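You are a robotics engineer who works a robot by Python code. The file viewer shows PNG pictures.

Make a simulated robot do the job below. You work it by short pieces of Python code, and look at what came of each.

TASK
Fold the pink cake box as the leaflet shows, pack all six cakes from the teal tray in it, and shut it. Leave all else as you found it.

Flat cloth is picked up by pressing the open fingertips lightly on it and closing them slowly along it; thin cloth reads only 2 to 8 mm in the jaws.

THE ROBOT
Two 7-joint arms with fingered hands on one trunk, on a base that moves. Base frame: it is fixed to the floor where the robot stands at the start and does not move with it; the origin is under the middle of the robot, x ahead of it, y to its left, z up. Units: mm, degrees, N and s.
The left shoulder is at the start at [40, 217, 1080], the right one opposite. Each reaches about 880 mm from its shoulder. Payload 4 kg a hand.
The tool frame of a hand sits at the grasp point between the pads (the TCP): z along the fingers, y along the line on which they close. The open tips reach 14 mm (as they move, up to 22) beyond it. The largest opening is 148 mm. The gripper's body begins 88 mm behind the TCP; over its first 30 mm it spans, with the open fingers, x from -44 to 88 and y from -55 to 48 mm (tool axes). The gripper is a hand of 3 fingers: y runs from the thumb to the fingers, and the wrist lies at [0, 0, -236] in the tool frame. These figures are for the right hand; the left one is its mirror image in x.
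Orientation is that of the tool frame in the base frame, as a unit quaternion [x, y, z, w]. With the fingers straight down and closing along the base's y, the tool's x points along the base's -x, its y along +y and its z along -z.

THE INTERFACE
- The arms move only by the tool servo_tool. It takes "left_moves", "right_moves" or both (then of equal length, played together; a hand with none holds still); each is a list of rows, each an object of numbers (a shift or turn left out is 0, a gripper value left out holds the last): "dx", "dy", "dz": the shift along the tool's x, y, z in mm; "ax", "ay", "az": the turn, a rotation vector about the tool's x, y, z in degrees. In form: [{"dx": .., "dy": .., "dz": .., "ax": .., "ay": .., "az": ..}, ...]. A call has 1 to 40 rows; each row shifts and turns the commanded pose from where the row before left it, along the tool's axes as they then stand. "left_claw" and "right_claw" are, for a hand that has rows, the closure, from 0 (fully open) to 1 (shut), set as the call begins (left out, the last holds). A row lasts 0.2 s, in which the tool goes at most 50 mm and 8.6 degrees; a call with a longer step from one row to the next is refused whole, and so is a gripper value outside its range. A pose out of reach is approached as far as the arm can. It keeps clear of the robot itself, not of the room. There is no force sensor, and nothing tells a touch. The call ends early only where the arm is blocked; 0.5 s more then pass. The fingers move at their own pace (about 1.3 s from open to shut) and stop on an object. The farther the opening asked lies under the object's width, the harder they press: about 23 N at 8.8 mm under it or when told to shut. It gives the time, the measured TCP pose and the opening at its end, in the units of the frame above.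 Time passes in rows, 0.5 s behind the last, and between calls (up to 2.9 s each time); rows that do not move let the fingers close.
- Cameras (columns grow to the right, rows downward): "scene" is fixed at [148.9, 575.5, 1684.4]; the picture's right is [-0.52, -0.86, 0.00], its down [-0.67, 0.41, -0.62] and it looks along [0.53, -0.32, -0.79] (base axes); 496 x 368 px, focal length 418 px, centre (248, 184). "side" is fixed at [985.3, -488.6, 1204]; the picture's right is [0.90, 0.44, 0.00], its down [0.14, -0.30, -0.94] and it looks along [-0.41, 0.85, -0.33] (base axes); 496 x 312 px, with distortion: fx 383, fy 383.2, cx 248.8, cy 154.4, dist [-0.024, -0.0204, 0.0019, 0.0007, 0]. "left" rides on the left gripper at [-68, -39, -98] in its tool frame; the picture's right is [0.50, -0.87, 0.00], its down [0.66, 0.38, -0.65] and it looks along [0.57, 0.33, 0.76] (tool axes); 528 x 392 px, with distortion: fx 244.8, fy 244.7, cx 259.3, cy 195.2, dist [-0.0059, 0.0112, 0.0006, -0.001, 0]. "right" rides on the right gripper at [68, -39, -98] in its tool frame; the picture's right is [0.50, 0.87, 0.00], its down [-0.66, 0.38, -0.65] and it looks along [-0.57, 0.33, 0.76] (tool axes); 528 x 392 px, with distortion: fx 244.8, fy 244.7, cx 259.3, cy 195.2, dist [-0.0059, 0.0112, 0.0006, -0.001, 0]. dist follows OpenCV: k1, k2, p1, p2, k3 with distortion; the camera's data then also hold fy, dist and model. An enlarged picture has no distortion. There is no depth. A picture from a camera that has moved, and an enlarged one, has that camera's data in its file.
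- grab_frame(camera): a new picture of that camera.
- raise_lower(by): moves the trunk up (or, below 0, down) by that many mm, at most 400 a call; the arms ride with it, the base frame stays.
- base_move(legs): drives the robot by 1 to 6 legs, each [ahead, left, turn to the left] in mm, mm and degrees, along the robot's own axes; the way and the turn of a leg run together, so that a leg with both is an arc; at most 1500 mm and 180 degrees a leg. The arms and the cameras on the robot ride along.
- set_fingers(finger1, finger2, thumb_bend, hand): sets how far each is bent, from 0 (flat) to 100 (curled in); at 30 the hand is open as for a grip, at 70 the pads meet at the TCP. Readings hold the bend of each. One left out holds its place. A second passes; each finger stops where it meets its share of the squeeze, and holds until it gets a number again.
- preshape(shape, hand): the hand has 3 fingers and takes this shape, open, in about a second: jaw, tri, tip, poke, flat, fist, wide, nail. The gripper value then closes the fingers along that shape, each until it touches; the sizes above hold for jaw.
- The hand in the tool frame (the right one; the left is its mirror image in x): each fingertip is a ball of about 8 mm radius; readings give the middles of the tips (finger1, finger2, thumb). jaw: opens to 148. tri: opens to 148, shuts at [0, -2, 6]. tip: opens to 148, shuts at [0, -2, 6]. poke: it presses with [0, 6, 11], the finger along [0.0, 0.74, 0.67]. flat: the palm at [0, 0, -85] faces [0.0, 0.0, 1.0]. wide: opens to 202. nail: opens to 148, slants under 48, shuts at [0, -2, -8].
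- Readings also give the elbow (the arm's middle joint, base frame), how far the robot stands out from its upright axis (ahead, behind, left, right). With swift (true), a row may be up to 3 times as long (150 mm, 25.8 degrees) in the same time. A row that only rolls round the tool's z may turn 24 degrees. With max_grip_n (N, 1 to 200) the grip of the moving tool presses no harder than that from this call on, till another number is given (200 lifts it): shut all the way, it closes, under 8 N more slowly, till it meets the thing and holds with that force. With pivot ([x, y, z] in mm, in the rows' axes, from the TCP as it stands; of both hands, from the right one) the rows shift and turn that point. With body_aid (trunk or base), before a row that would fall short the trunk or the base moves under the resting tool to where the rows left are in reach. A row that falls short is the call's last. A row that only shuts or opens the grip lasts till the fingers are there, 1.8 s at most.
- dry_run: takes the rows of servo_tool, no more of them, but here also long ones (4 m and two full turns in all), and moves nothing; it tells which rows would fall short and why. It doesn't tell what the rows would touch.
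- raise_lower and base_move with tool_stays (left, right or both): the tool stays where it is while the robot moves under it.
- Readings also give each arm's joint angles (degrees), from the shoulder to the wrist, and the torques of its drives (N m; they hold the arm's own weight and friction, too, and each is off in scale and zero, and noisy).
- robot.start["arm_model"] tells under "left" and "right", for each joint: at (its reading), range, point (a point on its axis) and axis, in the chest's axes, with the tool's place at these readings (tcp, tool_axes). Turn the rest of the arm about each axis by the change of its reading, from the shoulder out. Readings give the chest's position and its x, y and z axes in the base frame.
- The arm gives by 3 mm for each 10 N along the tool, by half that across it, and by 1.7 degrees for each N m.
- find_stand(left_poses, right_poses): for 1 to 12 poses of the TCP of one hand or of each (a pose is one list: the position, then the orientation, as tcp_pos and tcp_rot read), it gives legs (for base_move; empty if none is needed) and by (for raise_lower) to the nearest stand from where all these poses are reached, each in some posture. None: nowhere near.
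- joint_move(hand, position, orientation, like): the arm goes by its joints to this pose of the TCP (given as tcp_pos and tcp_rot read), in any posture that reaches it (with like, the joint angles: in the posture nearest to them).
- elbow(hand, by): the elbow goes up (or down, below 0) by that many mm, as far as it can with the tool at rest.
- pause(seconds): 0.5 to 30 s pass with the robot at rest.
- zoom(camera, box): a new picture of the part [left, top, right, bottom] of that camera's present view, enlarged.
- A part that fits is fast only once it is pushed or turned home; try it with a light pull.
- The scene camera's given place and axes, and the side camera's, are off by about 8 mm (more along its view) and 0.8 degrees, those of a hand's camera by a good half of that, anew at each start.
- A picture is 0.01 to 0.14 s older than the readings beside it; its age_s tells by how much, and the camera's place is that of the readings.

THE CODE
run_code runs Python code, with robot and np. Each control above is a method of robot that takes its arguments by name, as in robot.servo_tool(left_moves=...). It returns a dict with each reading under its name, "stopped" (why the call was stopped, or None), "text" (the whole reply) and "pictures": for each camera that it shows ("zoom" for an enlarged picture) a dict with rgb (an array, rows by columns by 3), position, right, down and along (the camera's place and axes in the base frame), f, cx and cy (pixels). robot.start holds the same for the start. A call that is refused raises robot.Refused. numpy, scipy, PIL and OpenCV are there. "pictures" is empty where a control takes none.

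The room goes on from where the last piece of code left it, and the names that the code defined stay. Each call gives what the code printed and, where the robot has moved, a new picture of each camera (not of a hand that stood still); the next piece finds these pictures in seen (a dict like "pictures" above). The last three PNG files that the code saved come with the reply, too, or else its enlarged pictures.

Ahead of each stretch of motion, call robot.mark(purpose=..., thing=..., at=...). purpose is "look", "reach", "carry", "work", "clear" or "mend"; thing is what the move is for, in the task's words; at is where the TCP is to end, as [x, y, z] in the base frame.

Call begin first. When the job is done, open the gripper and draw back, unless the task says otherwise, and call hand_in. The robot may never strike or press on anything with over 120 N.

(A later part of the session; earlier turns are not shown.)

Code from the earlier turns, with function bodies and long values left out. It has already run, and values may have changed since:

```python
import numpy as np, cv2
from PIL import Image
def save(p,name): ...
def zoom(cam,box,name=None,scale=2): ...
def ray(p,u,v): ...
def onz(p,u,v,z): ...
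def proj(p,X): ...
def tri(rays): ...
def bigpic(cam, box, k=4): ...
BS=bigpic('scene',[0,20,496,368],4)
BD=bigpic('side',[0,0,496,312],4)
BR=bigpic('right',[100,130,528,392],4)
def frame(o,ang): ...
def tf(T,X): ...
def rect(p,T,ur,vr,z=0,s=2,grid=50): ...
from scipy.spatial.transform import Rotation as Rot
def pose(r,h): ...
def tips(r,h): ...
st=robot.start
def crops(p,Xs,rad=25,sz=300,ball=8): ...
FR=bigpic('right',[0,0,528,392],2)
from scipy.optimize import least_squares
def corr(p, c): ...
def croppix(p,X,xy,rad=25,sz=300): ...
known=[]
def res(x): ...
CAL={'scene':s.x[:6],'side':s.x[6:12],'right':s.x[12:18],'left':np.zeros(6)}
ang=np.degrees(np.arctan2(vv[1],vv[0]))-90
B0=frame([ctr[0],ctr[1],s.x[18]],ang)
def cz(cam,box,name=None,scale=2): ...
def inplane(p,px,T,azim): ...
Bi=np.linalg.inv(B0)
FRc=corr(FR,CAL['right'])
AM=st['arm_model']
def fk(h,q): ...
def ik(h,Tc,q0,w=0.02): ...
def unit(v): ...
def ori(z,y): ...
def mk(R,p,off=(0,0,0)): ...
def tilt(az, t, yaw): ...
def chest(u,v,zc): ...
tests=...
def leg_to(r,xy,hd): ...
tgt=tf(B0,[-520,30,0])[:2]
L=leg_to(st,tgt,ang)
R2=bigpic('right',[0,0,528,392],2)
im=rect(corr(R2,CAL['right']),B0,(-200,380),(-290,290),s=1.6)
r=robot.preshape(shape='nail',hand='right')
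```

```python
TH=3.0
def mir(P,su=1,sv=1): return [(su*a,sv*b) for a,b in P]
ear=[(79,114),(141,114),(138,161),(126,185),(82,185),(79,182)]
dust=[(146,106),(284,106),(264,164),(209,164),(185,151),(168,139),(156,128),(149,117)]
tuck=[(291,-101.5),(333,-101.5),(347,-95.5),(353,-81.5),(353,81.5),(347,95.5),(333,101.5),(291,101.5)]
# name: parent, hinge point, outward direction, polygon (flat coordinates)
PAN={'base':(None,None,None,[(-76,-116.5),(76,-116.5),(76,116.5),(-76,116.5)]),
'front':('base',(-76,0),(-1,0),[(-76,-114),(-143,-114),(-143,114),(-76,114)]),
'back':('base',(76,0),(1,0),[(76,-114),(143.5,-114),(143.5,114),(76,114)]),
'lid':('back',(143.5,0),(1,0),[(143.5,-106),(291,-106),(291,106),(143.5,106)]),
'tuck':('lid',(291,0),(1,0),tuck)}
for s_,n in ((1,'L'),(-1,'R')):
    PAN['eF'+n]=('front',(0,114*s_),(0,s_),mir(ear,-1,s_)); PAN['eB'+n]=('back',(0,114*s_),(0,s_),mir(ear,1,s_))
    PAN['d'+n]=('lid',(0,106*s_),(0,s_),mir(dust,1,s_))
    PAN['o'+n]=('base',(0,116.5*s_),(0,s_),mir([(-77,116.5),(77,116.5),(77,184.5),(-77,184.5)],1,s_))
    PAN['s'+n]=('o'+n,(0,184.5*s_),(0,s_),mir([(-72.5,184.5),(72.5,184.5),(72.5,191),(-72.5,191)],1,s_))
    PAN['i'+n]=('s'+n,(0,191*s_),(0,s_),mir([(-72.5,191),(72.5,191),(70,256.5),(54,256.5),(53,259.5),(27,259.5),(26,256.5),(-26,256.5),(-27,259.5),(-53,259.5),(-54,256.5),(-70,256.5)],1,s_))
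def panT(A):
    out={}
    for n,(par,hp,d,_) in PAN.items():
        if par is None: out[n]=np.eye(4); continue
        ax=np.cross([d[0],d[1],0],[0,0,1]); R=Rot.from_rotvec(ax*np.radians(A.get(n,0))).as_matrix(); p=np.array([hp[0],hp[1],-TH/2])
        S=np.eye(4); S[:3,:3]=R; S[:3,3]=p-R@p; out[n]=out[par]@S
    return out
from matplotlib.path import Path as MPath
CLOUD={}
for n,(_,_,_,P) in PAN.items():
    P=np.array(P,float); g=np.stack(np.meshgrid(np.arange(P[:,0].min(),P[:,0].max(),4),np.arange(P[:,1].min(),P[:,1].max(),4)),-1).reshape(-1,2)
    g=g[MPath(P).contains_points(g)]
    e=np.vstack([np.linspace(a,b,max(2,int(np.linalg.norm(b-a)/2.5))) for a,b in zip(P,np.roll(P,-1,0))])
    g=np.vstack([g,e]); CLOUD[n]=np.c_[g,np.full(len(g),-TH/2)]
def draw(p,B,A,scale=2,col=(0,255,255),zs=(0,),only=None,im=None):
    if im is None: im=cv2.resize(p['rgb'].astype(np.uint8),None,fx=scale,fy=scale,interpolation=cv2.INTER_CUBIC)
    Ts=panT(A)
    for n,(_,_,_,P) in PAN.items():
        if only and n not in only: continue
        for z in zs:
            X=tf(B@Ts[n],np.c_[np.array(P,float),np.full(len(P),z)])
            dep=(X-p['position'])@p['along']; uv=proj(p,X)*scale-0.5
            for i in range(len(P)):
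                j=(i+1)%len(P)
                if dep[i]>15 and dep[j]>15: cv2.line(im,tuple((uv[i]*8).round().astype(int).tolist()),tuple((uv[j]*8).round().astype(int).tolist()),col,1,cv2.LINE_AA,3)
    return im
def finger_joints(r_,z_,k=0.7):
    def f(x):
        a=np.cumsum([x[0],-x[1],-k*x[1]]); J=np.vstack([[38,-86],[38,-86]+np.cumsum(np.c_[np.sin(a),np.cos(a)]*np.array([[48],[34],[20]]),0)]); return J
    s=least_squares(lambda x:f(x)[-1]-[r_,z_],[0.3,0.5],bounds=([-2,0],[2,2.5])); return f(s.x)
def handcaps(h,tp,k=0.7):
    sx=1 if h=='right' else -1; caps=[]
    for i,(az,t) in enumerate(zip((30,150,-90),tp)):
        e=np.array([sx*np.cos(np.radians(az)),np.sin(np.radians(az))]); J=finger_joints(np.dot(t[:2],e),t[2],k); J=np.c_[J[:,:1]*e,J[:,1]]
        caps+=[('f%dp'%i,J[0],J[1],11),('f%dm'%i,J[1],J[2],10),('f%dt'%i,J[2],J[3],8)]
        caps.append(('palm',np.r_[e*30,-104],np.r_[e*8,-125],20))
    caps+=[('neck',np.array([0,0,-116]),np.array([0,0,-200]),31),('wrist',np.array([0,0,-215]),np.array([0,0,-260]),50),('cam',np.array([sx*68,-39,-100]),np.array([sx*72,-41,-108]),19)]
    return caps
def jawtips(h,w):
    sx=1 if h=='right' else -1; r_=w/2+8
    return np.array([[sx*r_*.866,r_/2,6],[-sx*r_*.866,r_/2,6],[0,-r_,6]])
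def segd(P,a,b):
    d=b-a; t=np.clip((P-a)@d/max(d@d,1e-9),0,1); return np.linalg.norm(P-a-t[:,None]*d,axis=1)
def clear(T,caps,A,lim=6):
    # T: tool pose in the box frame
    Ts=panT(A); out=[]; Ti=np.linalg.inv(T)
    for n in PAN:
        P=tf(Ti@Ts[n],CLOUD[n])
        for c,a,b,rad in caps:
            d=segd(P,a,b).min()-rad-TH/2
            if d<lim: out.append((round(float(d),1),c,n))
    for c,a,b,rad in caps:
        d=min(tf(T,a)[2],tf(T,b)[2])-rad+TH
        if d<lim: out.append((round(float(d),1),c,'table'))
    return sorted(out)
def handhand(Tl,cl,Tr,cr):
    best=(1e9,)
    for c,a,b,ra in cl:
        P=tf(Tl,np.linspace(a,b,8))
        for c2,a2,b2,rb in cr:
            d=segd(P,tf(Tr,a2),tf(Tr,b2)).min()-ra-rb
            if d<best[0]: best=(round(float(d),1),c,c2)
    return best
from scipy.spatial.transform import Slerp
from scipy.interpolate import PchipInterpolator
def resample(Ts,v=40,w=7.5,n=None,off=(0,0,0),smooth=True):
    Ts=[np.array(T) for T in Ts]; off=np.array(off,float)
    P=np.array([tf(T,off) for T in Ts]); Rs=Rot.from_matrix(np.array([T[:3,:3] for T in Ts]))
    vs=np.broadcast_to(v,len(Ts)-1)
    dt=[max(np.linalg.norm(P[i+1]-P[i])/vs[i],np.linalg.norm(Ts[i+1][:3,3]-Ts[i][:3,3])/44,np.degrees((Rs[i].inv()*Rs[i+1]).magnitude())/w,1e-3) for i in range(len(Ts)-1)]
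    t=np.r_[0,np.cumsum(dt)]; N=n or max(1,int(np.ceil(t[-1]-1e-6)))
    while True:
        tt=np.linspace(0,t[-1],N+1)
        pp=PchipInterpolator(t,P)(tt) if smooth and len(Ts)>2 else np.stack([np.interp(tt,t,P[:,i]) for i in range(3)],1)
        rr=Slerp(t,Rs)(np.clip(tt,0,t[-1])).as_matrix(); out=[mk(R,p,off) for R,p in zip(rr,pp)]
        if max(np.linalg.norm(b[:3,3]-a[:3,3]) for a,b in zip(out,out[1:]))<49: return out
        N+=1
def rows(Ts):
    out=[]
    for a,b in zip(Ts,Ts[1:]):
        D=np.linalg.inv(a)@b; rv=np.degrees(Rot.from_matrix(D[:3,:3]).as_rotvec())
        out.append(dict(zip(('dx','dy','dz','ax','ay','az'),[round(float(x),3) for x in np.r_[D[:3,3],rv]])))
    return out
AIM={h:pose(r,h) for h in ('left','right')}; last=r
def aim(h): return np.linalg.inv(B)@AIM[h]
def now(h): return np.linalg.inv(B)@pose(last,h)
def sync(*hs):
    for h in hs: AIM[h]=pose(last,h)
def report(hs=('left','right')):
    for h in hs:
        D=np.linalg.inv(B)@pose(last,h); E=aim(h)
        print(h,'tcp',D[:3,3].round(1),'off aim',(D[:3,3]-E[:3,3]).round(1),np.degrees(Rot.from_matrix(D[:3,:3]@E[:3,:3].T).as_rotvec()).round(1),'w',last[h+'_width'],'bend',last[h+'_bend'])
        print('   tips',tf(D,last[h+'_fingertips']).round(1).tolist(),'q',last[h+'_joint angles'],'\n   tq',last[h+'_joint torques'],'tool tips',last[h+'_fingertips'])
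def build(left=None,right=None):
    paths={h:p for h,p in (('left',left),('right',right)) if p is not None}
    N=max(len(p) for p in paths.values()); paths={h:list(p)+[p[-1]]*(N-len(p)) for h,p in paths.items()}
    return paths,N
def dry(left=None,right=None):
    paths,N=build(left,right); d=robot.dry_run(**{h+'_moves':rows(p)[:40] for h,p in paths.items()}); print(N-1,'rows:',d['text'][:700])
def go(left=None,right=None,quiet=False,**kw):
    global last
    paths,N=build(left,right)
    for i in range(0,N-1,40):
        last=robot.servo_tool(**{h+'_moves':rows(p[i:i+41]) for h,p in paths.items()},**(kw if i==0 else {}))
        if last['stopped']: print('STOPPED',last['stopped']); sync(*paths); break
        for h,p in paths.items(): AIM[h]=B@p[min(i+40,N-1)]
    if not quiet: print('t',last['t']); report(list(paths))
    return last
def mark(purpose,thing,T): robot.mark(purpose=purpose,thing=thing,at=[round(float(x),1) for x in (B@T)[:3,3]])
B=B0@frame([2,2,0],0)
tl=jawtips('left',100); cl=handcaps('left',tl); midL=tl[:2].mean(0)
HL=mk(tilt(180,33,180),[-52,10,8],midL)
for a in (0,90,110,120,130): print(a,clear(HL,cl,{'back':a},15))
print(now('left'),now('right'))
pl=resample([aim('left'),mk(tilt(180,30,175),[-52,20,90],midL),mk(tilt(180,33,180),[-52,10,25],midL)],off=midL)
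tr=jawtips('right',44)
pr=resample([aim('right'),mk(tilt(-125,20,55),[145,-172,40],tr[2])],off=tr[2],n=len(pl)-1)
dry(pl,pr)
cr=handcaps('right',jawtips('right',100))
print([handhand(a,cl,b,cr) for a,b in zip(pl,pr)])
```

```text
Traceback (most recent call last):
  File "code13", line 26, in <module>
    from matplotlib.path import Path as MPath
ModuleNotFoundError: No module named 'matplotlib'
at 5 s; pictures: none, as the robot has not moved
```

```python
CLOUD={}
for n,(_,_,_,P) in PAN.items():
    P=np.array(P,float); g=np.stack(np.meshgrid(np.arange(P[:,0].min(),P[:,0].max(),4),np.arange(P[:,1].min(),P[:,1].max(),4)),-1).reshape(-1,2)
    g=g[[cv2.pointPolygonTest(P.astype(np.float32),(float(a),float(b)),False)>0 for a,b in g]].reshape(-1,2)
    e=np.vstack([np.linspace(a,b,max(2,int(np.linalg.norm(b-a)/2.5))) for a,b in zip(P,np.roll(P,-1,0))])
    g=np.vstack([g,e]); CLOUD[n]=np.c_[g,np.full(len(g),-TH/2)]
def draw(p,B,A,scale=2,col=(0,255,255),zs=(0,),only=None,im=None):
    if im is None: im=cv2.resize(p['rgb'].astype(np.uint8),None,fx=scale,fy=scale,interpolation=cv2.INTER_CUBIC)
    Ts=panT(A)
    for n,(_,_,_,P) in PAN.items():
        if only and n not in only: continue
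        for z in zs:
            X=tf(B@Ts[n],np.c_[np.array(P,float),np.full(len(P),z)])
            dep=(X-p['position'])@p['along']; uv=proj(p,X)*scale-0.5
            for i in range(len(P)):
                j=(i+1)%len(P)
                if dep[i]>15 and dep[j]>15: cv2.line(im,tuple((uv[i]*8).round().astype(int).tolist()),tuple((uv[j]*8).round().astype(int).tolist()),col,1,cv2.LINE_AA,3)
    return im
def finger_joints(r_,z_,k=0.7):
    def f(x):
        a=np.cumsum([x[0],-x[1],-k*x[1]]); J=np.vstack([[38,-86],np.array([38,-86])+np.cumsum(np.c_[np.sin(a),np.cos(a)]*np.array([[48],[34],[20]]),0)]); return J
    s=least_squares(lambda x:f(x)[-1]-[r_,z_],[0.3,0.5],bounds=([-2,0],[2,2.5])); return f(s.x)
def handcaps(h,tp,k=0.7):
    sx=1 if h=='right' else -1; caps=[]
    for i,(az,t) in enumerate(zip((30,150,-90),np.array(tp,float))):
        e=np.array([sx*np.cos(np.radians(az)),np.sin(np.radians(az))]); J=finger_joints(np.dot(t[:2],e),t[2],k); J=np.c_[J[:,:1]*e,J[:,1]]
        caps+=[('f%dp'%i,J[0],J[1],11),('f%dm'%i,J[1],J[2],10),('f%dt'%i,J[2],J[3],8)]
        caps.append(('palm',np.r_[e*30,-104],np.r_[e*8,-125],20))
    caps+=[('neck',np.array([0,0,-116]),np.array([0,0,-200]),31),('wrist',np.array([0,0,-215]),np.array([0,0,-260]),50),('cam',np.array([sx*68,-39,-100]),np.array([sx*72,-41,-108]),19)]
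    return caps
def jawtips(h,w):
    sx=1 if h=='right' else -1; r_=w/2+8
    return np.array([[sx*r_*.866,r_/2,6],[-sx*r_*.866,r_/2,6],[0,-r_,6]])
def segd(P,a,b):
    d=b-a; t=np.clip((P-a)@d/max(d@d,1e-9),0,1); return np.linalg.norm(P-a-t[:,None]*d,axis=1)
def clear(T,caps,A,lim=6):
    Ts=panT(A); out=[]; Ti=np.linalg.inv(T)
    for n in PAN:
        P=tf(Ti@Ts[n],CLOUD[n])
        for c,a,b,rad in caps:
            d=segd(P,a,b).min()-rad-TH/2
            if d<lim: out.append((round(float(d),1),c,n))
    for c,a,b,rad in caps:
        d=min(tf(T,a)[2],tf(T,b)[2])-rad+TH
        if d<lim: out.append((round(float(d),1),c,'table'))
    return sorted(out)
def handhand(Tl,cl,Tr,cr):
    best=(1e9,)
    for c,a,b,ra in cl:
        P=tf(Tl,np.linspace(a,b,8))
        for c2,a2,b2,rb in cr:
            d=segd(P,tf(Tr,a2),tf(Tr,b2)).min()-ra-rb
            if d<best[0]: best=(round(float(d),1),c,c2)
    return best
from scipy.spatial.transform import Slerp
from scipy.interpolate import PchipInterpolator
def resample(Ts,v=40,w=7.5,n=None,off=(0,0,0),smooth=True):
    Ts=[np.array(T) for T in Ts]; off=np.array(off,float)
    P=np.array([tf(T,off) for T in Ts]); Rs=Rot.from_matrix(np.array([T[:3,:3] for T in Ts]))
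    vs=np.broadcast_to(v,len(Ts)-1)
    dt=[max(np.linalg.norm(P[i+1]-P[i])/vs[i],np.linalg.norm(Ts[i+1][:3,3]-Ts[i][:3,3])/44,np.degrees((Rs[i].inv()*Rs[i+1]).magnitude())/w,1e-3) for i in range(len(Ts)-1)]
    t=np.r_[0,np.cumsum(dt)]; N=max(n or 1,int(np.ceil(t[-1]-1e-6)))
    while True:
        tt=np.linspace(0,t[-1],N+1)
        pp=PchipInterpolator(t,P)(tt) if smooth and len(Ts)>2 else np.stack([np.interp(tt,t,P[:,i]) for i in range(3)],1)
        rr=Slerp(t,Rs)(np.clip(tt,0,t[-1])).as_matrix(); out=[mk(R,p,off) for R,p in zip(rr,pp)]
        if max(np.linalg.norm(b[:3,3]-a[:3,3]) for a,b in zip(out,out[1:]))<49: return out
        N+=1
def rows(Ts):
    out=[]
    for a,b in zip(Ts,Ts[1:]):
        D=np.linalg.inv(a)@b; rv=np.degrees(Rot.from_matrix(D[:3,:3]).as_rotvec())
        out.append(dict(zip(('dx','dy','dz','ax','ay','az'),[round(float(x),3) for x in np.r_[D[:3,3],rv]])))
    return out
AIM={h:pose(r,h) for h in ('left','right')}; last=r
def aim(h): return np.linalg.inv(B)@AIM[h]
def now(h): return np.linalg.inv(B)@pose(last,h)
def sync(*hs):
    for h in hs: AIM[h]=pose(last,h)
def report(hs=('left','right')):
    for h in hs:
        D=np.linalg.inv(B)@pose(last,h); E=aim(h)
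        print(h,'tcp',D[:3,3].round(1),'off aim',(D[:3,3]-E[:3,3]).round(1),np.degrees(Rot.from_matrix(D[:3,:3]@E[:3,:3].T).as_rotvec()).round(1),'w',last[h+'_width'],'bend',last[h+'_bend'])
        print('   tips',tf(D,last[h+'_fingertips']).round(1).tolist(),'q',last[h+'_joint angles'],'\n   tq',last[h+'_joint torques'],'tool tips',last[h+'_fingertips'])
def build(left=None,right=None):
    paths={h:p for h,p in (('left',left),('right',right)) if p is not None}
    N=max(len(p) for p in paths.values()); paths={h:list(p)+[p[-1]]*(N-len(p)) for h,p in paths.items()}
    return paths,N
def dry(left=None,right=None):
    paths,N=build(left,right); d=robot.dry_run(**{h+'_moves':rows(p)[:40] for h,p in paths.items()}); print(N-1,'rows:',d['text'][:700])
def go(left=None,right=None,quiet=False,**kw):
    global last
    paths,N=build(left,right)
    for i in range(0,N-1,40):
        last=robot.servo_tool(**{h+'_moves':rows(p[i:i+41]) for h,p in paths.items()},**(kw if i==0 else {}))
        if last['stopped']: print('STOPPED',last['stopped']); sync(*paths); break
        for h,p in paths.items(): AIM[h]=B@p[min(i+40,N-1)]
    if not quiet: print('t',last['t']); report(list(paths))
    return last
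def mark(purpose,thing,T): robot.mark(purpose=purpose,thing=thing,at=[round(float(x),1) for x in (B@T)[:3,3]])
B=B0@frame([2,2,0],0)
tl=jawtips('left',100); cl=handcaps('left',tl); midL=tl[:2].mean(0)
HL=mk(tilt(180,33,180),[-52,10,8],midL)
for a in (0,90,110,120,130): print(a,clear(HL,cl,{'back':a},15))
print(now('left'),now('right'))
pl=resample([aim('left'),mk(tilt(180,30,175),[-52,20,90],midL),mk(tilt(180,33,180),[-52,10,25],midL)],off=midL)
tr=jawtips('right',44)
pr=resample([aim('right'),mk(tilt(-125,20,55),[145,-172,40],tr[2])],off=tr[2],n=len(pl)-1)
dry(pl,pr)
cr=handcaps('right',jawtips('right',100))
print([handhand(a,cl,b,cr) for a,b in zip(pl,pr)])
```

```text
0 [(0.0, 'f0t', 'base'), (0.0, 'f1t', 'base'), (3.0, 'f0t', 'table'), (3.0, 'f1t', 'table'), (11.4, 'f0m', 'base'), (11.5, 'f1m', 'base'), (13.8, 'f0m', 'front'), (13.8, 'f1m', 'front'), (14.2, 'f0t', 'front'), (14.2, 'f1t', 'front'), (14.4, 'f0m', 'table'), (14.4, 'f1m', 'table')]
90 [(0.0, 'f0t', 'base'), (0.0, 'f1t', 'base'), (3.0, 'f0t', 'table'), (3.0, 'f1t', 'table'), (11.4, 'f0m', 'base'), (11.5, 'f1m', 'base'), (13.8, 'f0m', 'front'), (13.8, 'f1m', 'front'), (14.2, 'f0t', 'front'), (14.2, 'f1t', 'front'), (14.4, 'f0m', 'table'), (14.4, 'f1m', 'table')]
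110 [(0.0, 'f0t', 'base'), (0.0, 'f1t', 'base'), (3.0, 'f0t', 'table'), (3.0, 'f1t', 'table'), (11.4, 'f0m', 'base'), (11.5, 'f1m', 'base'), (13.8, 'f0m', 'front'), (13.8, 'f1m', 'front'), (14.2, 'f0t', 'front'), (14.2, 'f1t', 'front'), (14.4, 'f0m', 'table'), (14.4, 'f1m', 'table')]
120 [(0.0, 'f0t', 'base'), (0.0, 'f1t', 'base'), (1.0, 'f2m', 'lid'), (2.4, 'f2p', 'lid'), (3.0, 'f0t', 'table'), (3.0, 'f1t', 'table'), (3.0, 'f2t', 'lid'), (11.4, 'f0m', 'base'), (11.5, 'f1m', 'base'), (11.8, 'f2t', 'back'), (13.8, 'f0m', 'front'), (13.8, 'f1m', 'front'), (14.2, 'f0t', 'front'), (14.2, 'f1t', 'front'), (14.4, 'f0m', 'table'), (14.4, 'f1m', 'table')]
130 [(-11.8, 'cam', 'lid'), (-11.6, 'f2p', 'lid'), (-8.9, 'f2t', 'lid'), (-7.1, 'f2m', 'lid'), (-5.5, 'wrist', 'tuck'), (-1.5, 'palm', 'lid'), (0.0, 'f0t', 'base'), (0.0, 'f1t', 'base'), (2.0, 'cam', 'tuck'), (3.0, 'f0t', 'table'), (3.0, 'f1t', 'table'), (3.2, 'f2t', 'back'), (5.0, 'cam', 'dL'), (6.9, 'neck', 'tuck'), (8.8, 'palm', 'tuck'), (11.4, 'f0m', 'base'), (11.5, 'f1m', 'base'), (13.8, 'f0m', 'front'), (13.8, 'f1m', 'front'), (14.2, 'f0t', 'front'), (14.2, 'f1t', 'front'), (14.4, 'f0m', 'table'), (14.4, 'f1m', 'table'), (14.5, 'neck', 'lid')]
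[[  -1.      0.     -0.   -154.17]
 [   0.      1.     -0.    288.15]
 [   0.     -0.     -1.    254.68]
 [   0.      0.      0.      1.  ]] [[ -1.     0.    -0.   -80.99]
 [  0.     1.    -0.   -60.58]
 [  0.    -0.    -1.   250.28]
 [  0.     0.     0.     1.  ]]
14 rows: every row is in reach
left fingertips at the last pose, as now bent (base frame): [[635.0, 153.0, 885.0], [688.0, 21.0, 885.0], [757.0, 125.0, 952.0]]
right fingertips at the last pose, as now bent (base frame): [[867.0, 77.0, 930.0], [1005.0, 44.0, 930.0], [909.0, -52.0, 888.0]]
[(229.4, 'f2p', 'f0p'), (196.9, 'f2m', 'f0p'), (167.5, 'f2m', 'f0p'), (142.8, 'f2m', 'f0p'), (122.8, 'f2m', 'f0p'), (107.1, 'f2m', 'f0p'), (95.2, 'f2m', 'f0p'), (86.8, 'f2m', 'f0p'), (81.8, 'f2t', 'f0p'), (79.9, 'f2t', 'f0p'), (82.5, 'f2t', 'f0p'), (90.2, 'f2t', 'f0p'), (103.1, 'f2t', 'f0m'), (116.7, 'f2t', 'f0m'), (133.3, 'f2t', 'f0m')]
at 5 s; pictures: scene, side
```

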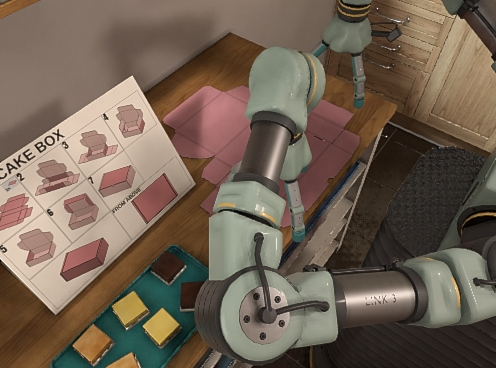

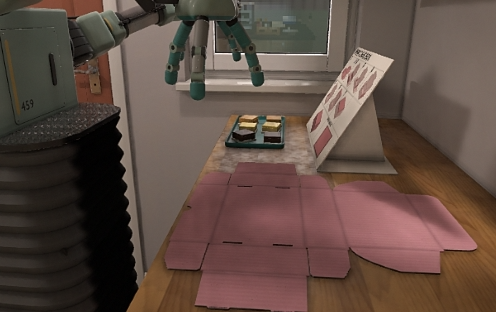

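```python
RLH=tilt(180,38,180)
pl=resample([aim('left'),mk(tilt(180,33,175),[-56,20,90],midL),mk(RLH,[-56,10,22],midL)],off=midL)
pr=resample([aim('right'),mk(tilt(-125,15,55),[145,-172,40],tr[2])],off=tr[2],n=len(pl)-1)
mark('reach','pink cake box',pl[-1])
go(pl,pr,left_claw=0.32,right_claw=0.70)
sync('left','right')
```

```text
t 9.0
left tcp [-36.4   7.7  47.1] off aim [ 0.5 -2.3  2.5] [-0.1  0.   0.2] w 97.8 bend [43.0, 43.0, 44.0]
   tips [[-55.8, 58.3, 23.8], [-55.4, -42.3, 25.1], [13.4, 8.5, 78.0]] q [94.9, 9.2, -104.2, 119.9, -164.0, 111.0, 78.7] 
   tq [15.91, 1.01, 6.6, -0.62, -0.51, 0.04, -0.05] tool tips [[-50.7, 29.4, 6.5], [49.9, 28.7, 5.6], [-0.6, -58.3, 6.2]]
right tcp [ 159.6 -152.8   54.6] off aim [-1.1 -3.3  1. ] [ 0.2  0.2 -0.2] w 42.6 bend [62.0, 62.0, 51.0]
   tips [[145.5, -127.4, 66.0], [187.8, -157.9, 66.5], [141.6, -178.2, 54.2]] q [86.4, 23.2, -79.2, 52.3, -121.7, 98.3, 123.3] 
   tq [22.28, 1.0, 5.14, 0.59, 0.35, 0.02, -0.04] tool tips [[26.3, 15.1, -7.6], [-25.9, 14.8, -8.5], [0.1, -30.2, -7.7]]
at 9 s; pictures: scene, right, left, side
```

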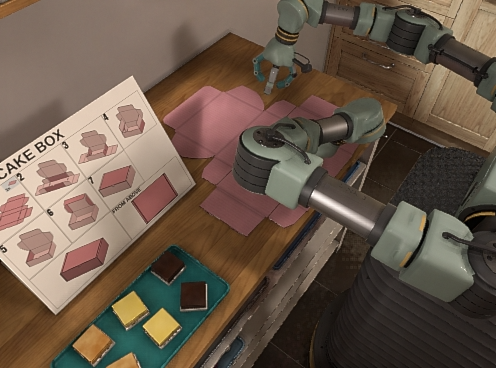

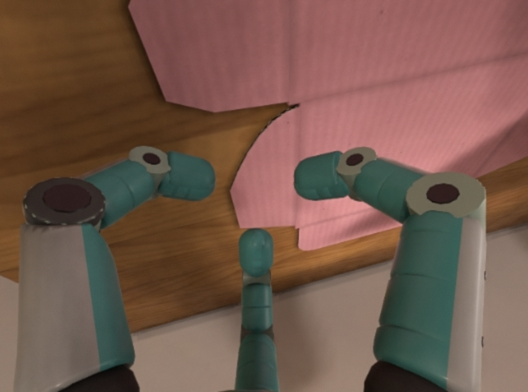

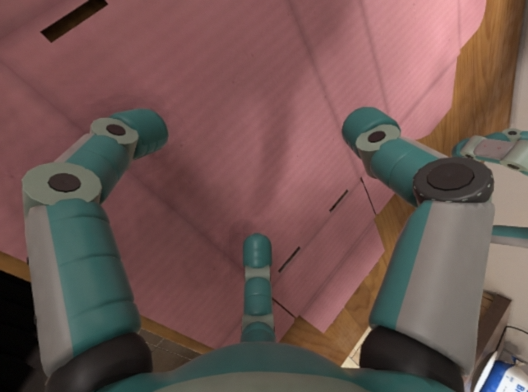

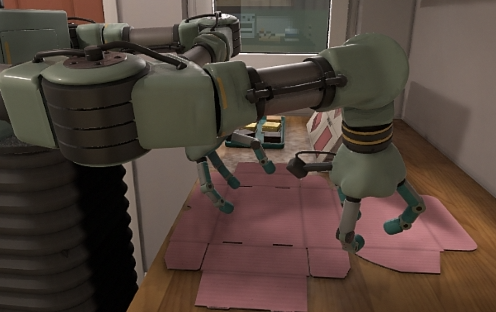

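```python
D=cz('side',[330,190,430,262],'a.png')
R3=bigpic('right',[0,0,528,392],2); L3=bigpic('left',[0,0,528,392],2); st3=last
Image.fromarray(draw(corr(R3,CAL['right']),B0,{},1)).save('b.png')
Image.fromarray(draw(corr(L3,CAL['left']),B0,{},1)).save('c.png')
```

```text
at 9 s; pictures: a.png, b.png, c.png
```

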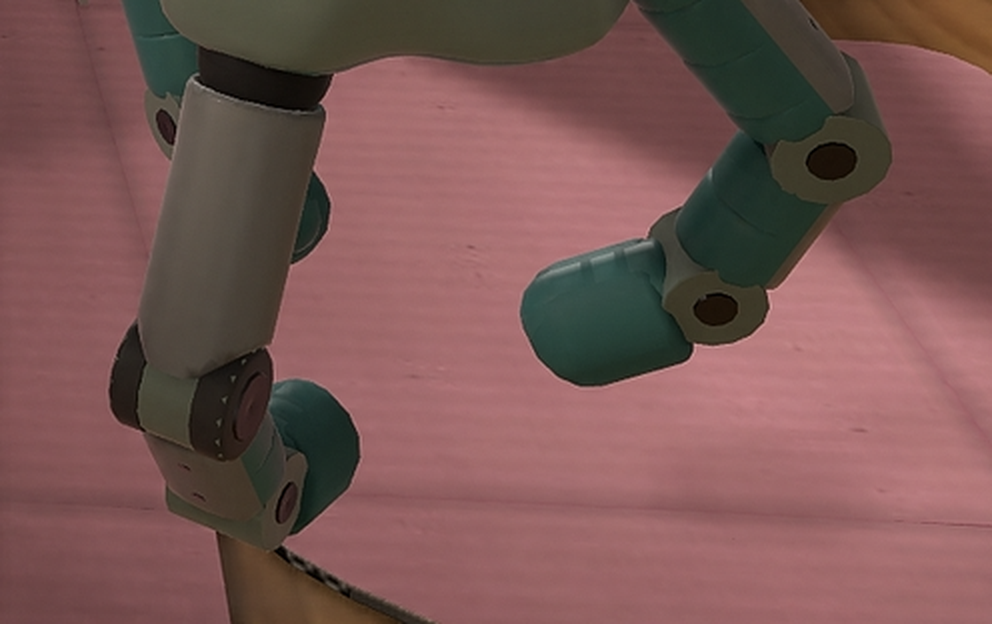

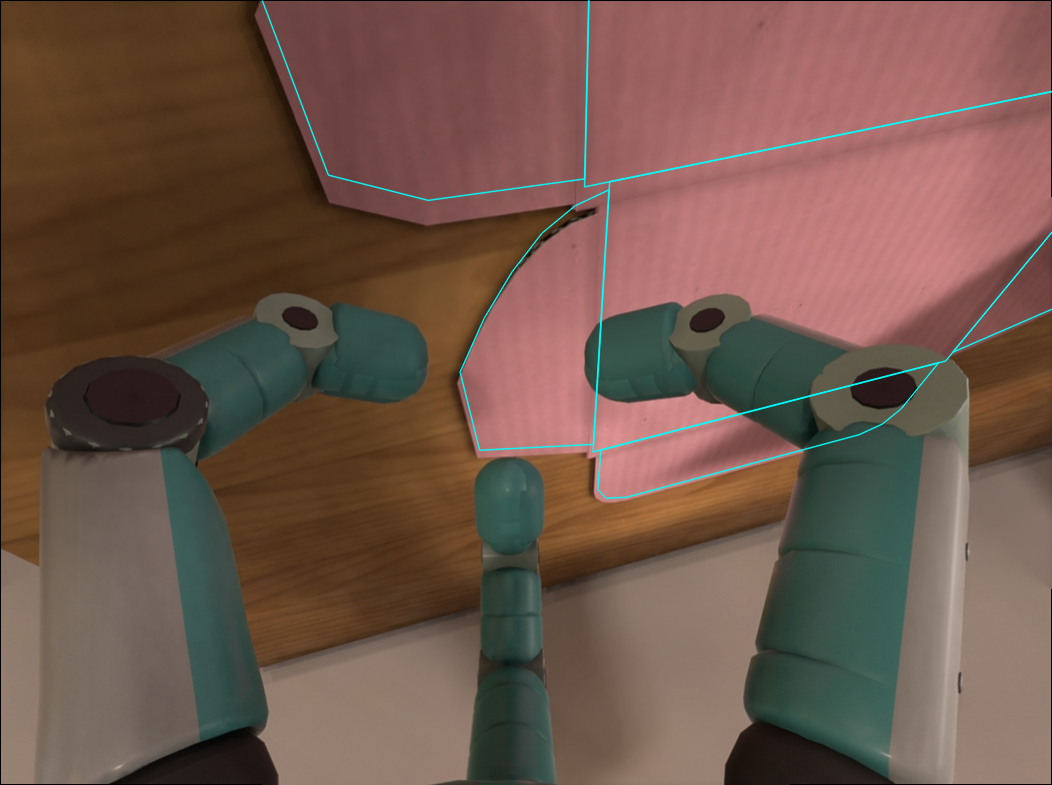

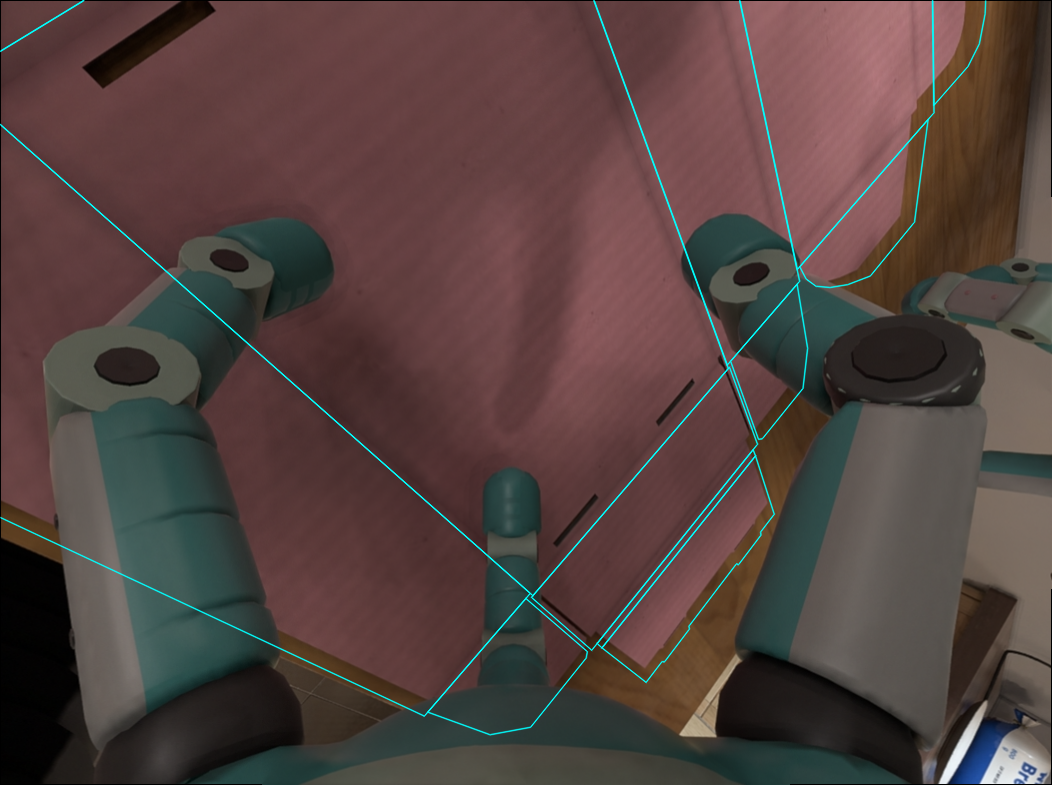

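```python
from scipy.ndimage import map_coordinates
def pinkness(p):
    if 'pk' not in p:
        I=cv2.GaussianBlur(p['rgb'].astype(np.float32),(0,0),0.8); R_,G_,B_=I[...,0],I[...,1],I[...,2]
        p['pk']=np.minimum((B_-0.85*G_)/(G_+15)*5,(R_-1.25*G_)/(G_+15)*5).clip(-1,1); p['teal']=(R_<1.15*G_+2)&(G_>35)
        p['br']=I.sum(-1)
    return p['pk']
SLOTS=[[(a,b),(a2,b),(a2,b2),(a,b2)] for a,a2 in((-55.7,-24.5),(24.5,55.7)) for b,b2 in((108.7,112.7),(-112.7,-108.7))]
def edge_samples(step=6,only=None):
    out=[]
    polys=[(n,np.array(v[3],float),1) for n,v in PAN.items()]+[('base',np.array(s_,float),-1) for s_ in SLOTS]
    for n,P,sg in polys:
        if only and n not in only: continue
        area=np.sum(P[:,0]*np.roll(P[:,1],-1)-np.roll(P[:,0],-1)*P[:,1])
        for a,b in zip(P,np.roll(P,-1,0)):
            L=np.linalg.norm(b-a); d=(b-a)/L; nr=np.array([d[1],-d[0]])*np.sign(area)*sg
            if L<8 and sg>0: continue
            m=max(1,int((L-4)/step))
            for t in (np.arange(m)+0.5)/m:
                q=a+d*(2+(L-4)*t) if L>5 else (a+b)/2
                if sg>0 and any(n2!=n and cv2.pointPolygonTest(np.array(v[3],np.float32),tuple(map(float,q+nr*3)),False)>=0 for n2,v in PAN.items()): continue
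                out.append((n,q,nr,d))
    return out
ES=edge_samples()
def find_edges(p0,c,Bx,A={},rng=6,es=None):
    pk=pinkness(p0); p=corr(p0,c); Ts=panT(A); out=[]; Hh,Ww=pk.shape
    for n,q,nr,d in (es or ES):
        T=Bx@Ts[n]; z=0 if tf(np.linalg.inv(T),p['position'])[2]>0 else -TH
        X=tf(T,[[q[0],q[1],z],[q[0]+nr[0],q[1]+nr[1],z],[q[0]+d[0],q[1]+d[1],z]]); dep=(X[0]-p['position'])@p['along']
        if dep<30: continue
        uv=proj(p,X); t=unit(uv[2]-uv[0]); nn=np.array([t[1],-t[0]]); nn*=np.sign(nn@(uv[1]-uv[0])); k=p['f']/dep
        s_=np.arange(-rng*k-4,rng*k+4,0.5); pts=uv[0]+s_[:,None]*nn
        if pts.min()<3 or pts[:,0].max()>Ww-3 or pts[:,1].max()>Hh-3: continue
        co=[pts[:,1]-.5,pts[:,0]-.5]; v=map_coordinates(pk,co,order=1); tl_=map_coordinates(p0['teal'].astype(np.float32),co,order=0); br=map_coordinates(p0['br'],co,order=1)
        cand=[i for i in range(8,len(v)-9) if v[i]>0.15>=v[i+1] and v[i-8:i-2].min()>0.25 and tl_[i:i+9].max()<1 and br[i+3:i+8].max()>5]
        if not cand: continue
        i=min(cand,key=lambda i:abs(s_[i]))
        g=np.abs(np.gradient(br))/br[i-6]; j=i-5+np.argmax(g[i-5:i+4])
        sv=s_[j] if g[j]>0.03 else s_[i]+0.5*(v[i]-0.15)/(v[i]-v[i+1])
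        out.append((n,np.array([q[0],q[1],z]),uv[0]+sv*nn,nn,k))
    return out
def se2(x): return frame([x[0],x[1],0],x[2])
views=[(BS,'scene',0),(BD,'side',0),(BR,'right',0),(R2,'right',1),(R3,'right',1),(L3,'left',1)]
cams=['scene','side','right','left']
x0=np.r_[np.concatenate([CAL[c] for c in cams]),0,0,0,0, 2,2,0]
def unpack(x):
    cc=dict(zip(cams,x[:24].reshape(4,6))); Bt=B0@frame([x[24],x[25],x[26]],x[27]); return cc,Bt,Bt@se2(x[28:31])
SD={'scene':[4,4,7,.5,.5,.5],'side':[4,4,7,.5,.5,.5],'right':[2.5,2.5,3.5,.35,.35,.35],'left':[2.5,2.5,3.5,.35,.35,.35]}
for it,rng in enumerate((9,5,3)):
    cc,Bt,Bm=unpack(x0); E=[find_edges(p,cc[c],Bm if m else Bt,rng=rng) for p,c,m in views]
    EA=[(np.array([e[1] for e in Ev]),np.array([e[2] for e in Ev]),np.array([e[3] for e in Ev]),np.array([e[4] for e in Ev])) for Ev in E]
    def res2(x,parts=False):
        cc,Bt,Bm=unpack(x); r=[cc[c]/SD[c] for c in cams]+[x[28:31]/[4,4,.3]]; er=[]
        for (p,c,m),(X,uv,nn,k) in zip(views,EA):
            e=((proj(corr(p,cc[c]),tf(Bm if m else Bt,X))-uv)*nn).sum(1)/k; er.append(e)
            r.append(np.sign(e)*np.sqrt(2*(np.sqrt(1+(e/0.5)**2)-1))*np.sqrt(15/len(e)))
        for cam,p,X,px,sg in known:
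            q=corr(p,cc[cam]); d=(X-q['position'])@q['along']; r.append((proj(q,X)-px)*d/q['f']/sg)
        return er if parts else np.concatenate(r)
    s=least_squares(res2,x0); x0=s.x
    print([(len(e),round(float(np.median(abs(e))),2)) for e in res2(x0,True)])
print(x0[:24].reshape(4,6),x0[24:]); sd=np.sqrt(np.diag(np.linalg.inv(s.jac.T@s.jac))); print(sd)
cc,Bt,Bm=unpack(x0)
Image.fromarray(draw(corr(R3,cc['right']),Bm,{},1)).save('b.png')
Image.fromarray(draw(corr(L3,cc['left']),Bm,{},1)).save('c.png')
TP3=np.vstack([tips(last,'right'),tips(last,'left')])
BD3=bigpic('side',[170,130,440,280],4); BS3=bigpic('scene',[200,0,400,200],4)
Image.fromarray(np.vstack([np.hstack(crops(corr(BD3,cc['side']),TP3,sz=200)),np.hstack(crops(corr(BS3,cc['scene']),TP3,sz=200))])).save('a.png')
```

```text
[(234, 0.23), (288, 0.27), (282, 0.26), (250, 0.73), (71, 0.58), (91, 0.18)]
[(234, 0.23), (288, 0.28), (279, 0.25), (256, 0.73), (76, 0.46), (114, 0.14)]
[(234, 0.21), (291, 0.28), (279, 0.26), (258, 0.65), (74, 0.4), (119, 0.18)]
[[ 0.82  3.43  3.9   0.11  0.87  0.28]
 [-5.17  0.82  3.87 -0.08  0.03 -0.1 ]
 [ 4.76 -4.78  0.51  0.01 -0.46  1.23]
 [ 1.09 -1.12 -7.25 -0.43  0.11  1.14]] [-2.1  -2.95 -0.34 -0.37  3.7   3.88  0.04]
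[1.97 1.98 1.76 0.11 0.1  0.1  1.6  1.13 1.13 0.07 0.11 0.07 0.72 0.7  0.76 0.05 0.07 0.08 1.08 0.98 0.89 0.14 0.16 0.11 0.6  0.84 0.69 0.1  0.42
 0.69 0.1 ]
at 9 s; pictures: b.png, c.png, a.png
```

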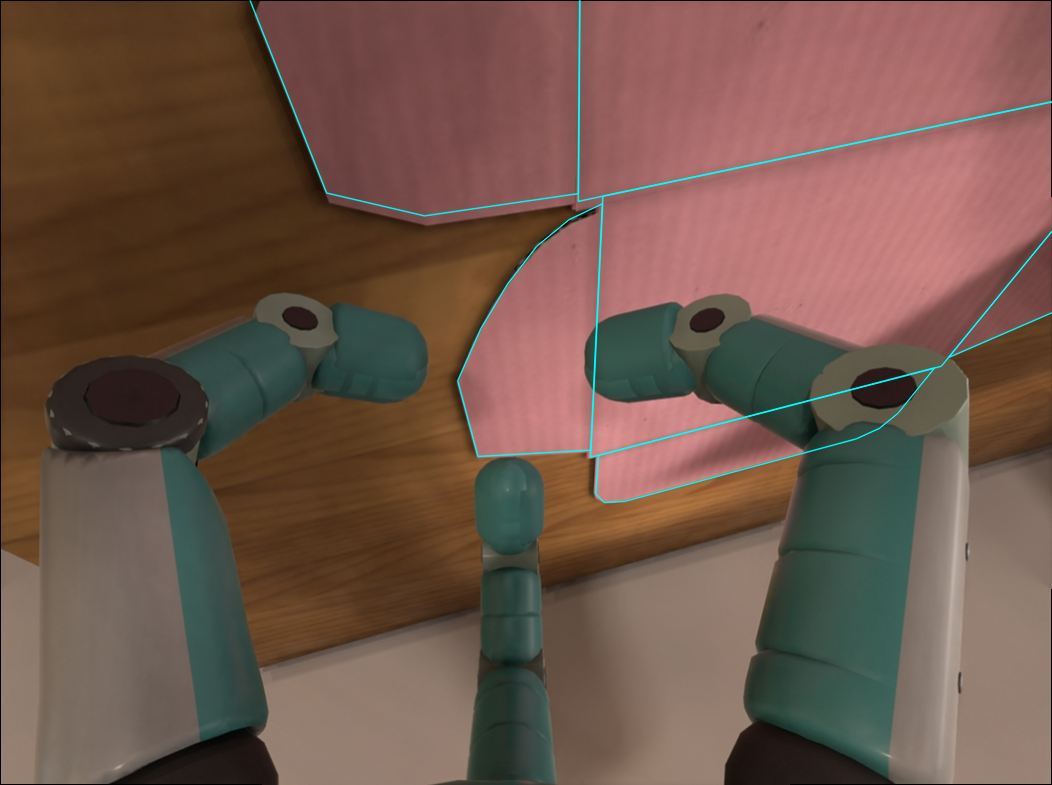

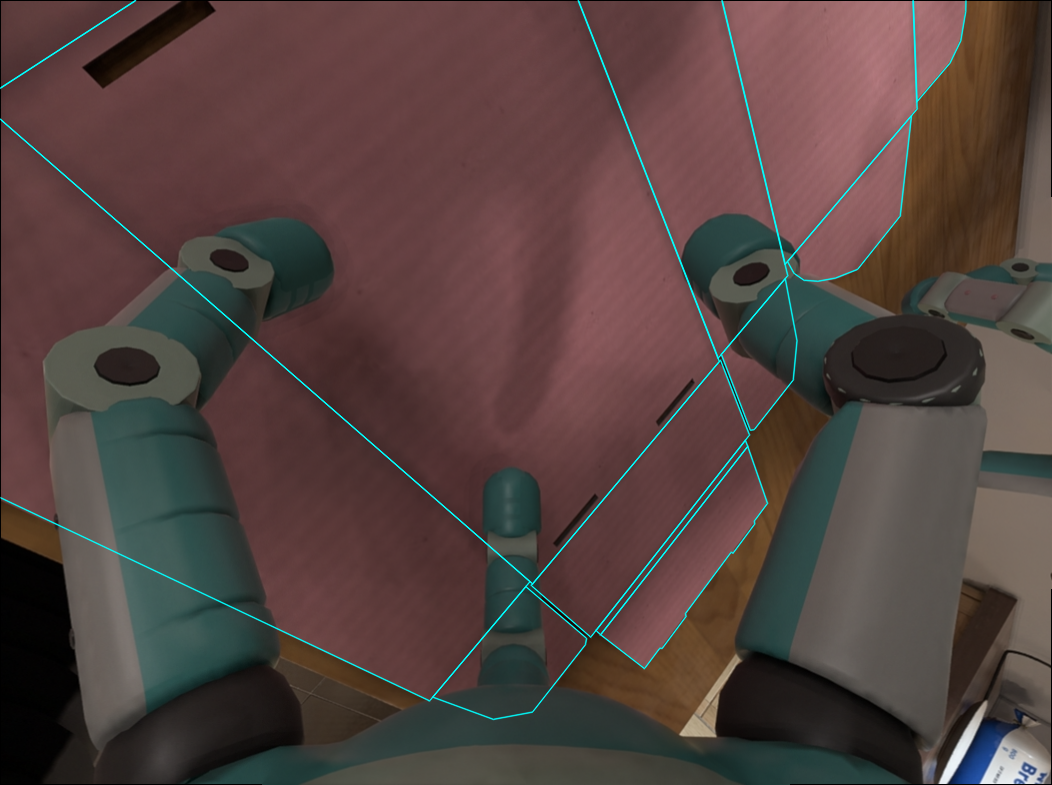

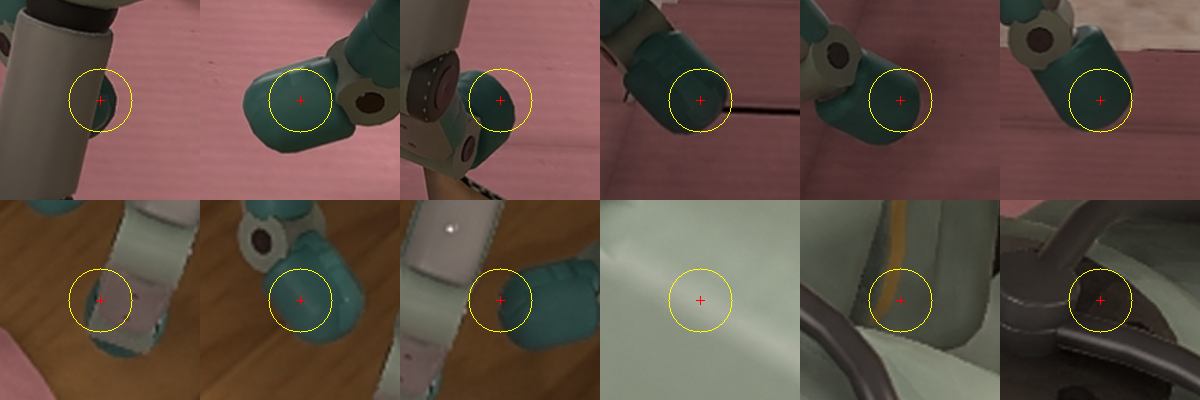

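```python
CAL=dict(cc); G=Bm@np.linalg.inv(Bt); B=Bm.copy(); TABLE=Bm.copy()
def cam(p,name):
    q=corr(p,CAL[name])
    if name in('scene','side'):
        q['position']=tf(G,q['position'])
        for k in('right','down','along'): q[k]=G[:3,:3]@q[k]
    return q
def cz(c,box,name=None,scale=2): return cam(zoom(c,box,name,scale),c)
report()
midL=np.array(last['left_fingertips'])[:2].mean(0)
T1=mk(RLH,[-56,8,6.0],midL)
mark('reach','pink cake box',T1)
go(left=resample([aim('left'),T1],v=6,off=midL))
```

```text
left tcp [-36.1   8.6  47.4] off aim [0. 0. 0.] [0. 0. 0.] w 97.8 bend [43.0, 43.0, 44.0]
   tips [[-55.7, 59.1, 24.2], [-54.8, -41.5, 25.4], [13.7, 9.7, 78.4]] q [94.9, 9.2, -104.2, 119.9, -164.0, 111.0, 78.7] 
   tq [15.91, 1.01, 6.6, -0.62, -0.51, 0.04, -0.05] tool tips [[-50.7, 29.4, 6.5], [49.9, 28.7, 5.6], [-0.6, -58.3, 6.2]]
right tcp [ 160.9 -150.8   54.9] off aim [0. 0. 0.] [0. 0. 0.] w 42.6 bend [62.0, 62.0, 51.0]
   tips [[146.6, -125.4, 66.3], [189.1, -155.8, 66.8], [143.0, -176.3, 54.5]] q [86.4, 23.2, -79.2, 52.3, -121.7, 98.3, 123.3] 
   tq [22.28, 1.0, 5.14, 0.59, 0.35, 0.02, -0.04] tool tips [[26.3, 15.1, -7.6], [-25.9, 14.8, -8.5], [0.1, -30.2, -7.7]]
t 10.4
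left tcp [-38.8   7.   30.6] off aim [-2.  -0.6  2. ] [-0.1 -0.   0. ] w 97.9 bend [43.0, 43.0, 44.0]
   tips [[-57.2, 57.4, 8.6], [-57.2, -43.0, 8.3], [10.9, 7.7, 61.6]] q [95.1, 8.0, -107.8, 119.5, -163.6, 107.5, 82.7] 
   tq [14.61, 0.81, 5.32, -0.47, -0.15, -0.13, -0.08] tool tips [[-50.4, 28.0, 5.9], [50.0, 28.3, 6.3], [-0.6, -58.3, 6.2]]
at 10 s; pictures: scene, left, side
```

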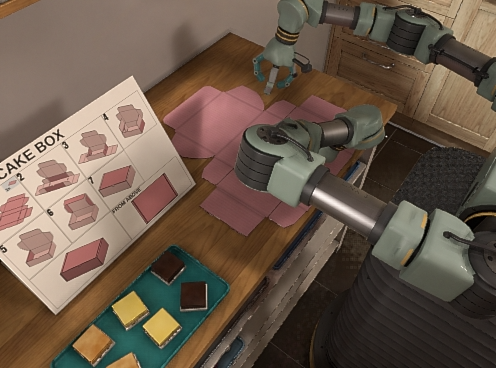

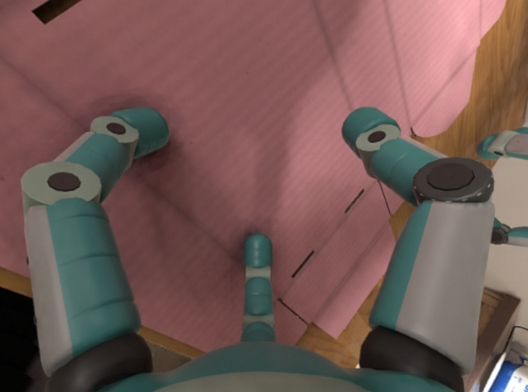

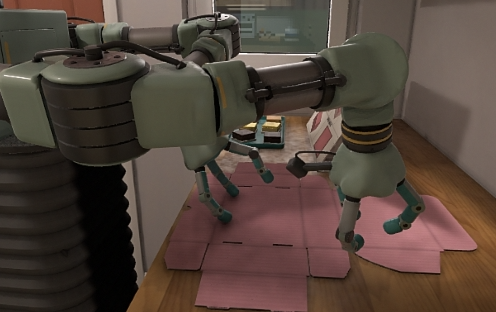

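```python
T2=mk(RLH,[-56,8,3.0],midL)
mark('work','pink cake box',T2)
go(left=resample([aim('left'),T2],v=6,off=midL))
```

```text
t 11.3
left tcp [-39.6   7.3  30.3] off aim [-2.7 -0.3  4.7] [-0.   0.2 -0.2] w 98.4 bend [44.0, 43.0, 43.0]
   tips [[-56.9, 56.9, 8.5], [-57.5, -43.1, 8.6], [10.3, 7.8, 61.2]] q [94.9, 8.2, -107.8, 119.5, -163.6, 107.3, 82.6] 
   tq [11.23, 1.13, 3.78, -0.53, 0.39, -0.04, -0.01] tool tips [[-49.6, 27.2, 6.5], [50.4, 27.4, 6.3], [-0.6, -58.3, 6.2]]
at 11 s; pictures: scene, side
```

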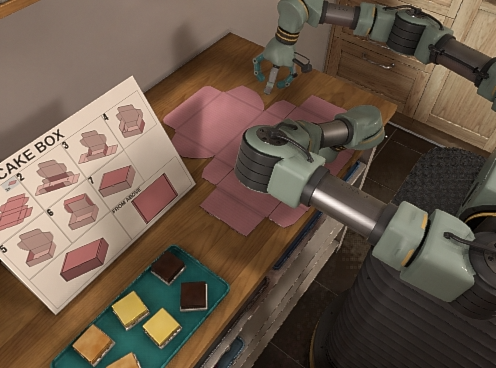

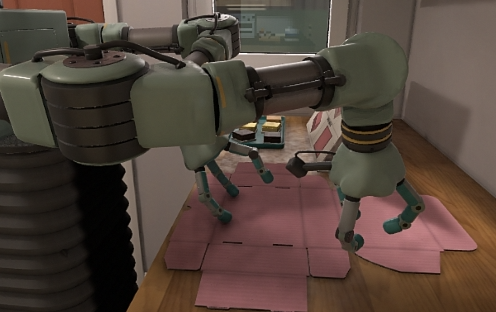

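```python
T3=mk(RLH,[-87,8,3.0],midL)
pl=resample([aim('left'),T3],v=8,off=midL)
dry(pl)
mark('work','pink cake box',T3)
go(left=pl)
def fitbox(pics,A={},free=(),B0_=None,rngs=(12,5,3),es=None,dz=False):
    global B
    Bx=(B if B0_ is None else B0_).copy(); A=dict(A)
    for rng in rngs:
        Es=[find_edges(p,np.zeros(6),Bx,A,rng,es) for p in pics]
        def rs(x,parts=False):
            Bn=Bx@se2(x[:3]); An=dict(A); An.update({k:A.get(k,0)+x[3+i] for i,k in enumerate(free)}); Ts=panT(An); out=[]
            for p,Ev in zip(pics,Es):
                if not Ev: continue
                X=np.array([tf(Bn@Ts[e[0]],e[1]) for e in Ev]); e=((proj(p,X)-np.array([e[2] for e in Ev]))*np.array([e[3] for e in Ev])).sum(1)/np.array([e[4] for e in Ev])
                out.append(e if parts else np.sign(e)*np.sqrt(2*np.log1p((e/1.0)**2)))
            return out if parts else np.r_[np.concatenate(out),x[:3]/[10,10,3],x[3:]/10]
        s=least_squares(rs,np.zeros(3+len(free))); q=[(len(e),round(float(np.median(abs(e))),2)) for e in rs(s.x,True)]
        Bx=Bx@se2(s.x[:3]); A.update({k:round(A.get(k,0)+float(s.x[3+i]),1) for i,k in enumerate(free)})
    D=np.linalg.inv(TABLE)@Bx; print('box on table',D[:2,3].round(1),round(np.degrees(np.arctan2(D[1,0],D[0,0])),2),q,A)
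    return Bx,A
def full(c,k=2,box=None):
    W,H_={'scene':(496,368),'side':(496,312),'left':(528,392),'right':(528,392)}[c]
    return cam(bigpic(c,box or [0,0,W,H_],k),c)
pd=full('side',3,[140,150,496,312]); ps=full('scene',3,[150,70,400,260]); pr_=full('right'); pl_=full('left')
for p in (pd,ps,pr_,pl_): fitbox([p],B0_=B@se2([-30,0,0]))
Bn,_=fitbox([pd,ps,pr_,pl_],B0_=B@se2([-30,0,0]))
Image.fromarray(draw(pr_,Bn,{},1)).save('a.png')
```

```text
4 rows: every row is in reach
left fingertips at the last pose, as now bent (base frame): [[622.0, 124.0, 868.0], [657.0, 31.0, 868.0], [702.0, 101.0, 920.0]]
t 12.7
left tcp [-65.4   8.   31. ] off aim [2.5 0.4 5.4] [ 0.1 -0.5 -0.2] w 100.0 bend [43.0, 43.0, 43.0]
   tips [[-83.8, 58.6, 8.5], [-84.1, -42.5, 9.1], [-15.9, 8.4, 62.4]] q [97.2, 5.9, -110.4, 124.6, -164.4, 109.8, 88.5] 
   tq [9.19, -1.6, 3.01, 1.86, 1.98, 0.19, 0.04] tool tips [[-50.6, 28.6, 6.1], [50.5, 28.1, 5.5], [-0.6, -58.3, 6.2]]
box on table [-18.7   1. ] -0.6 [(61, 0.49)] {}
box on table [-5.1 -0.4] -0.34 [(226, 0.35)] {}
box on table [-4.7 -2. ] 0.29 [(78, 0.67)] {}
box on table [-7.   2.6] -0.31 [(101, 0.45)] {}
box on table [-5.3  0.2] -0.39 [(210, 0.42), (226, 0.5), (71, 0.7), (103, 1.43)] {}
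at 13 s; pictures: scene, left, side, a.png
```

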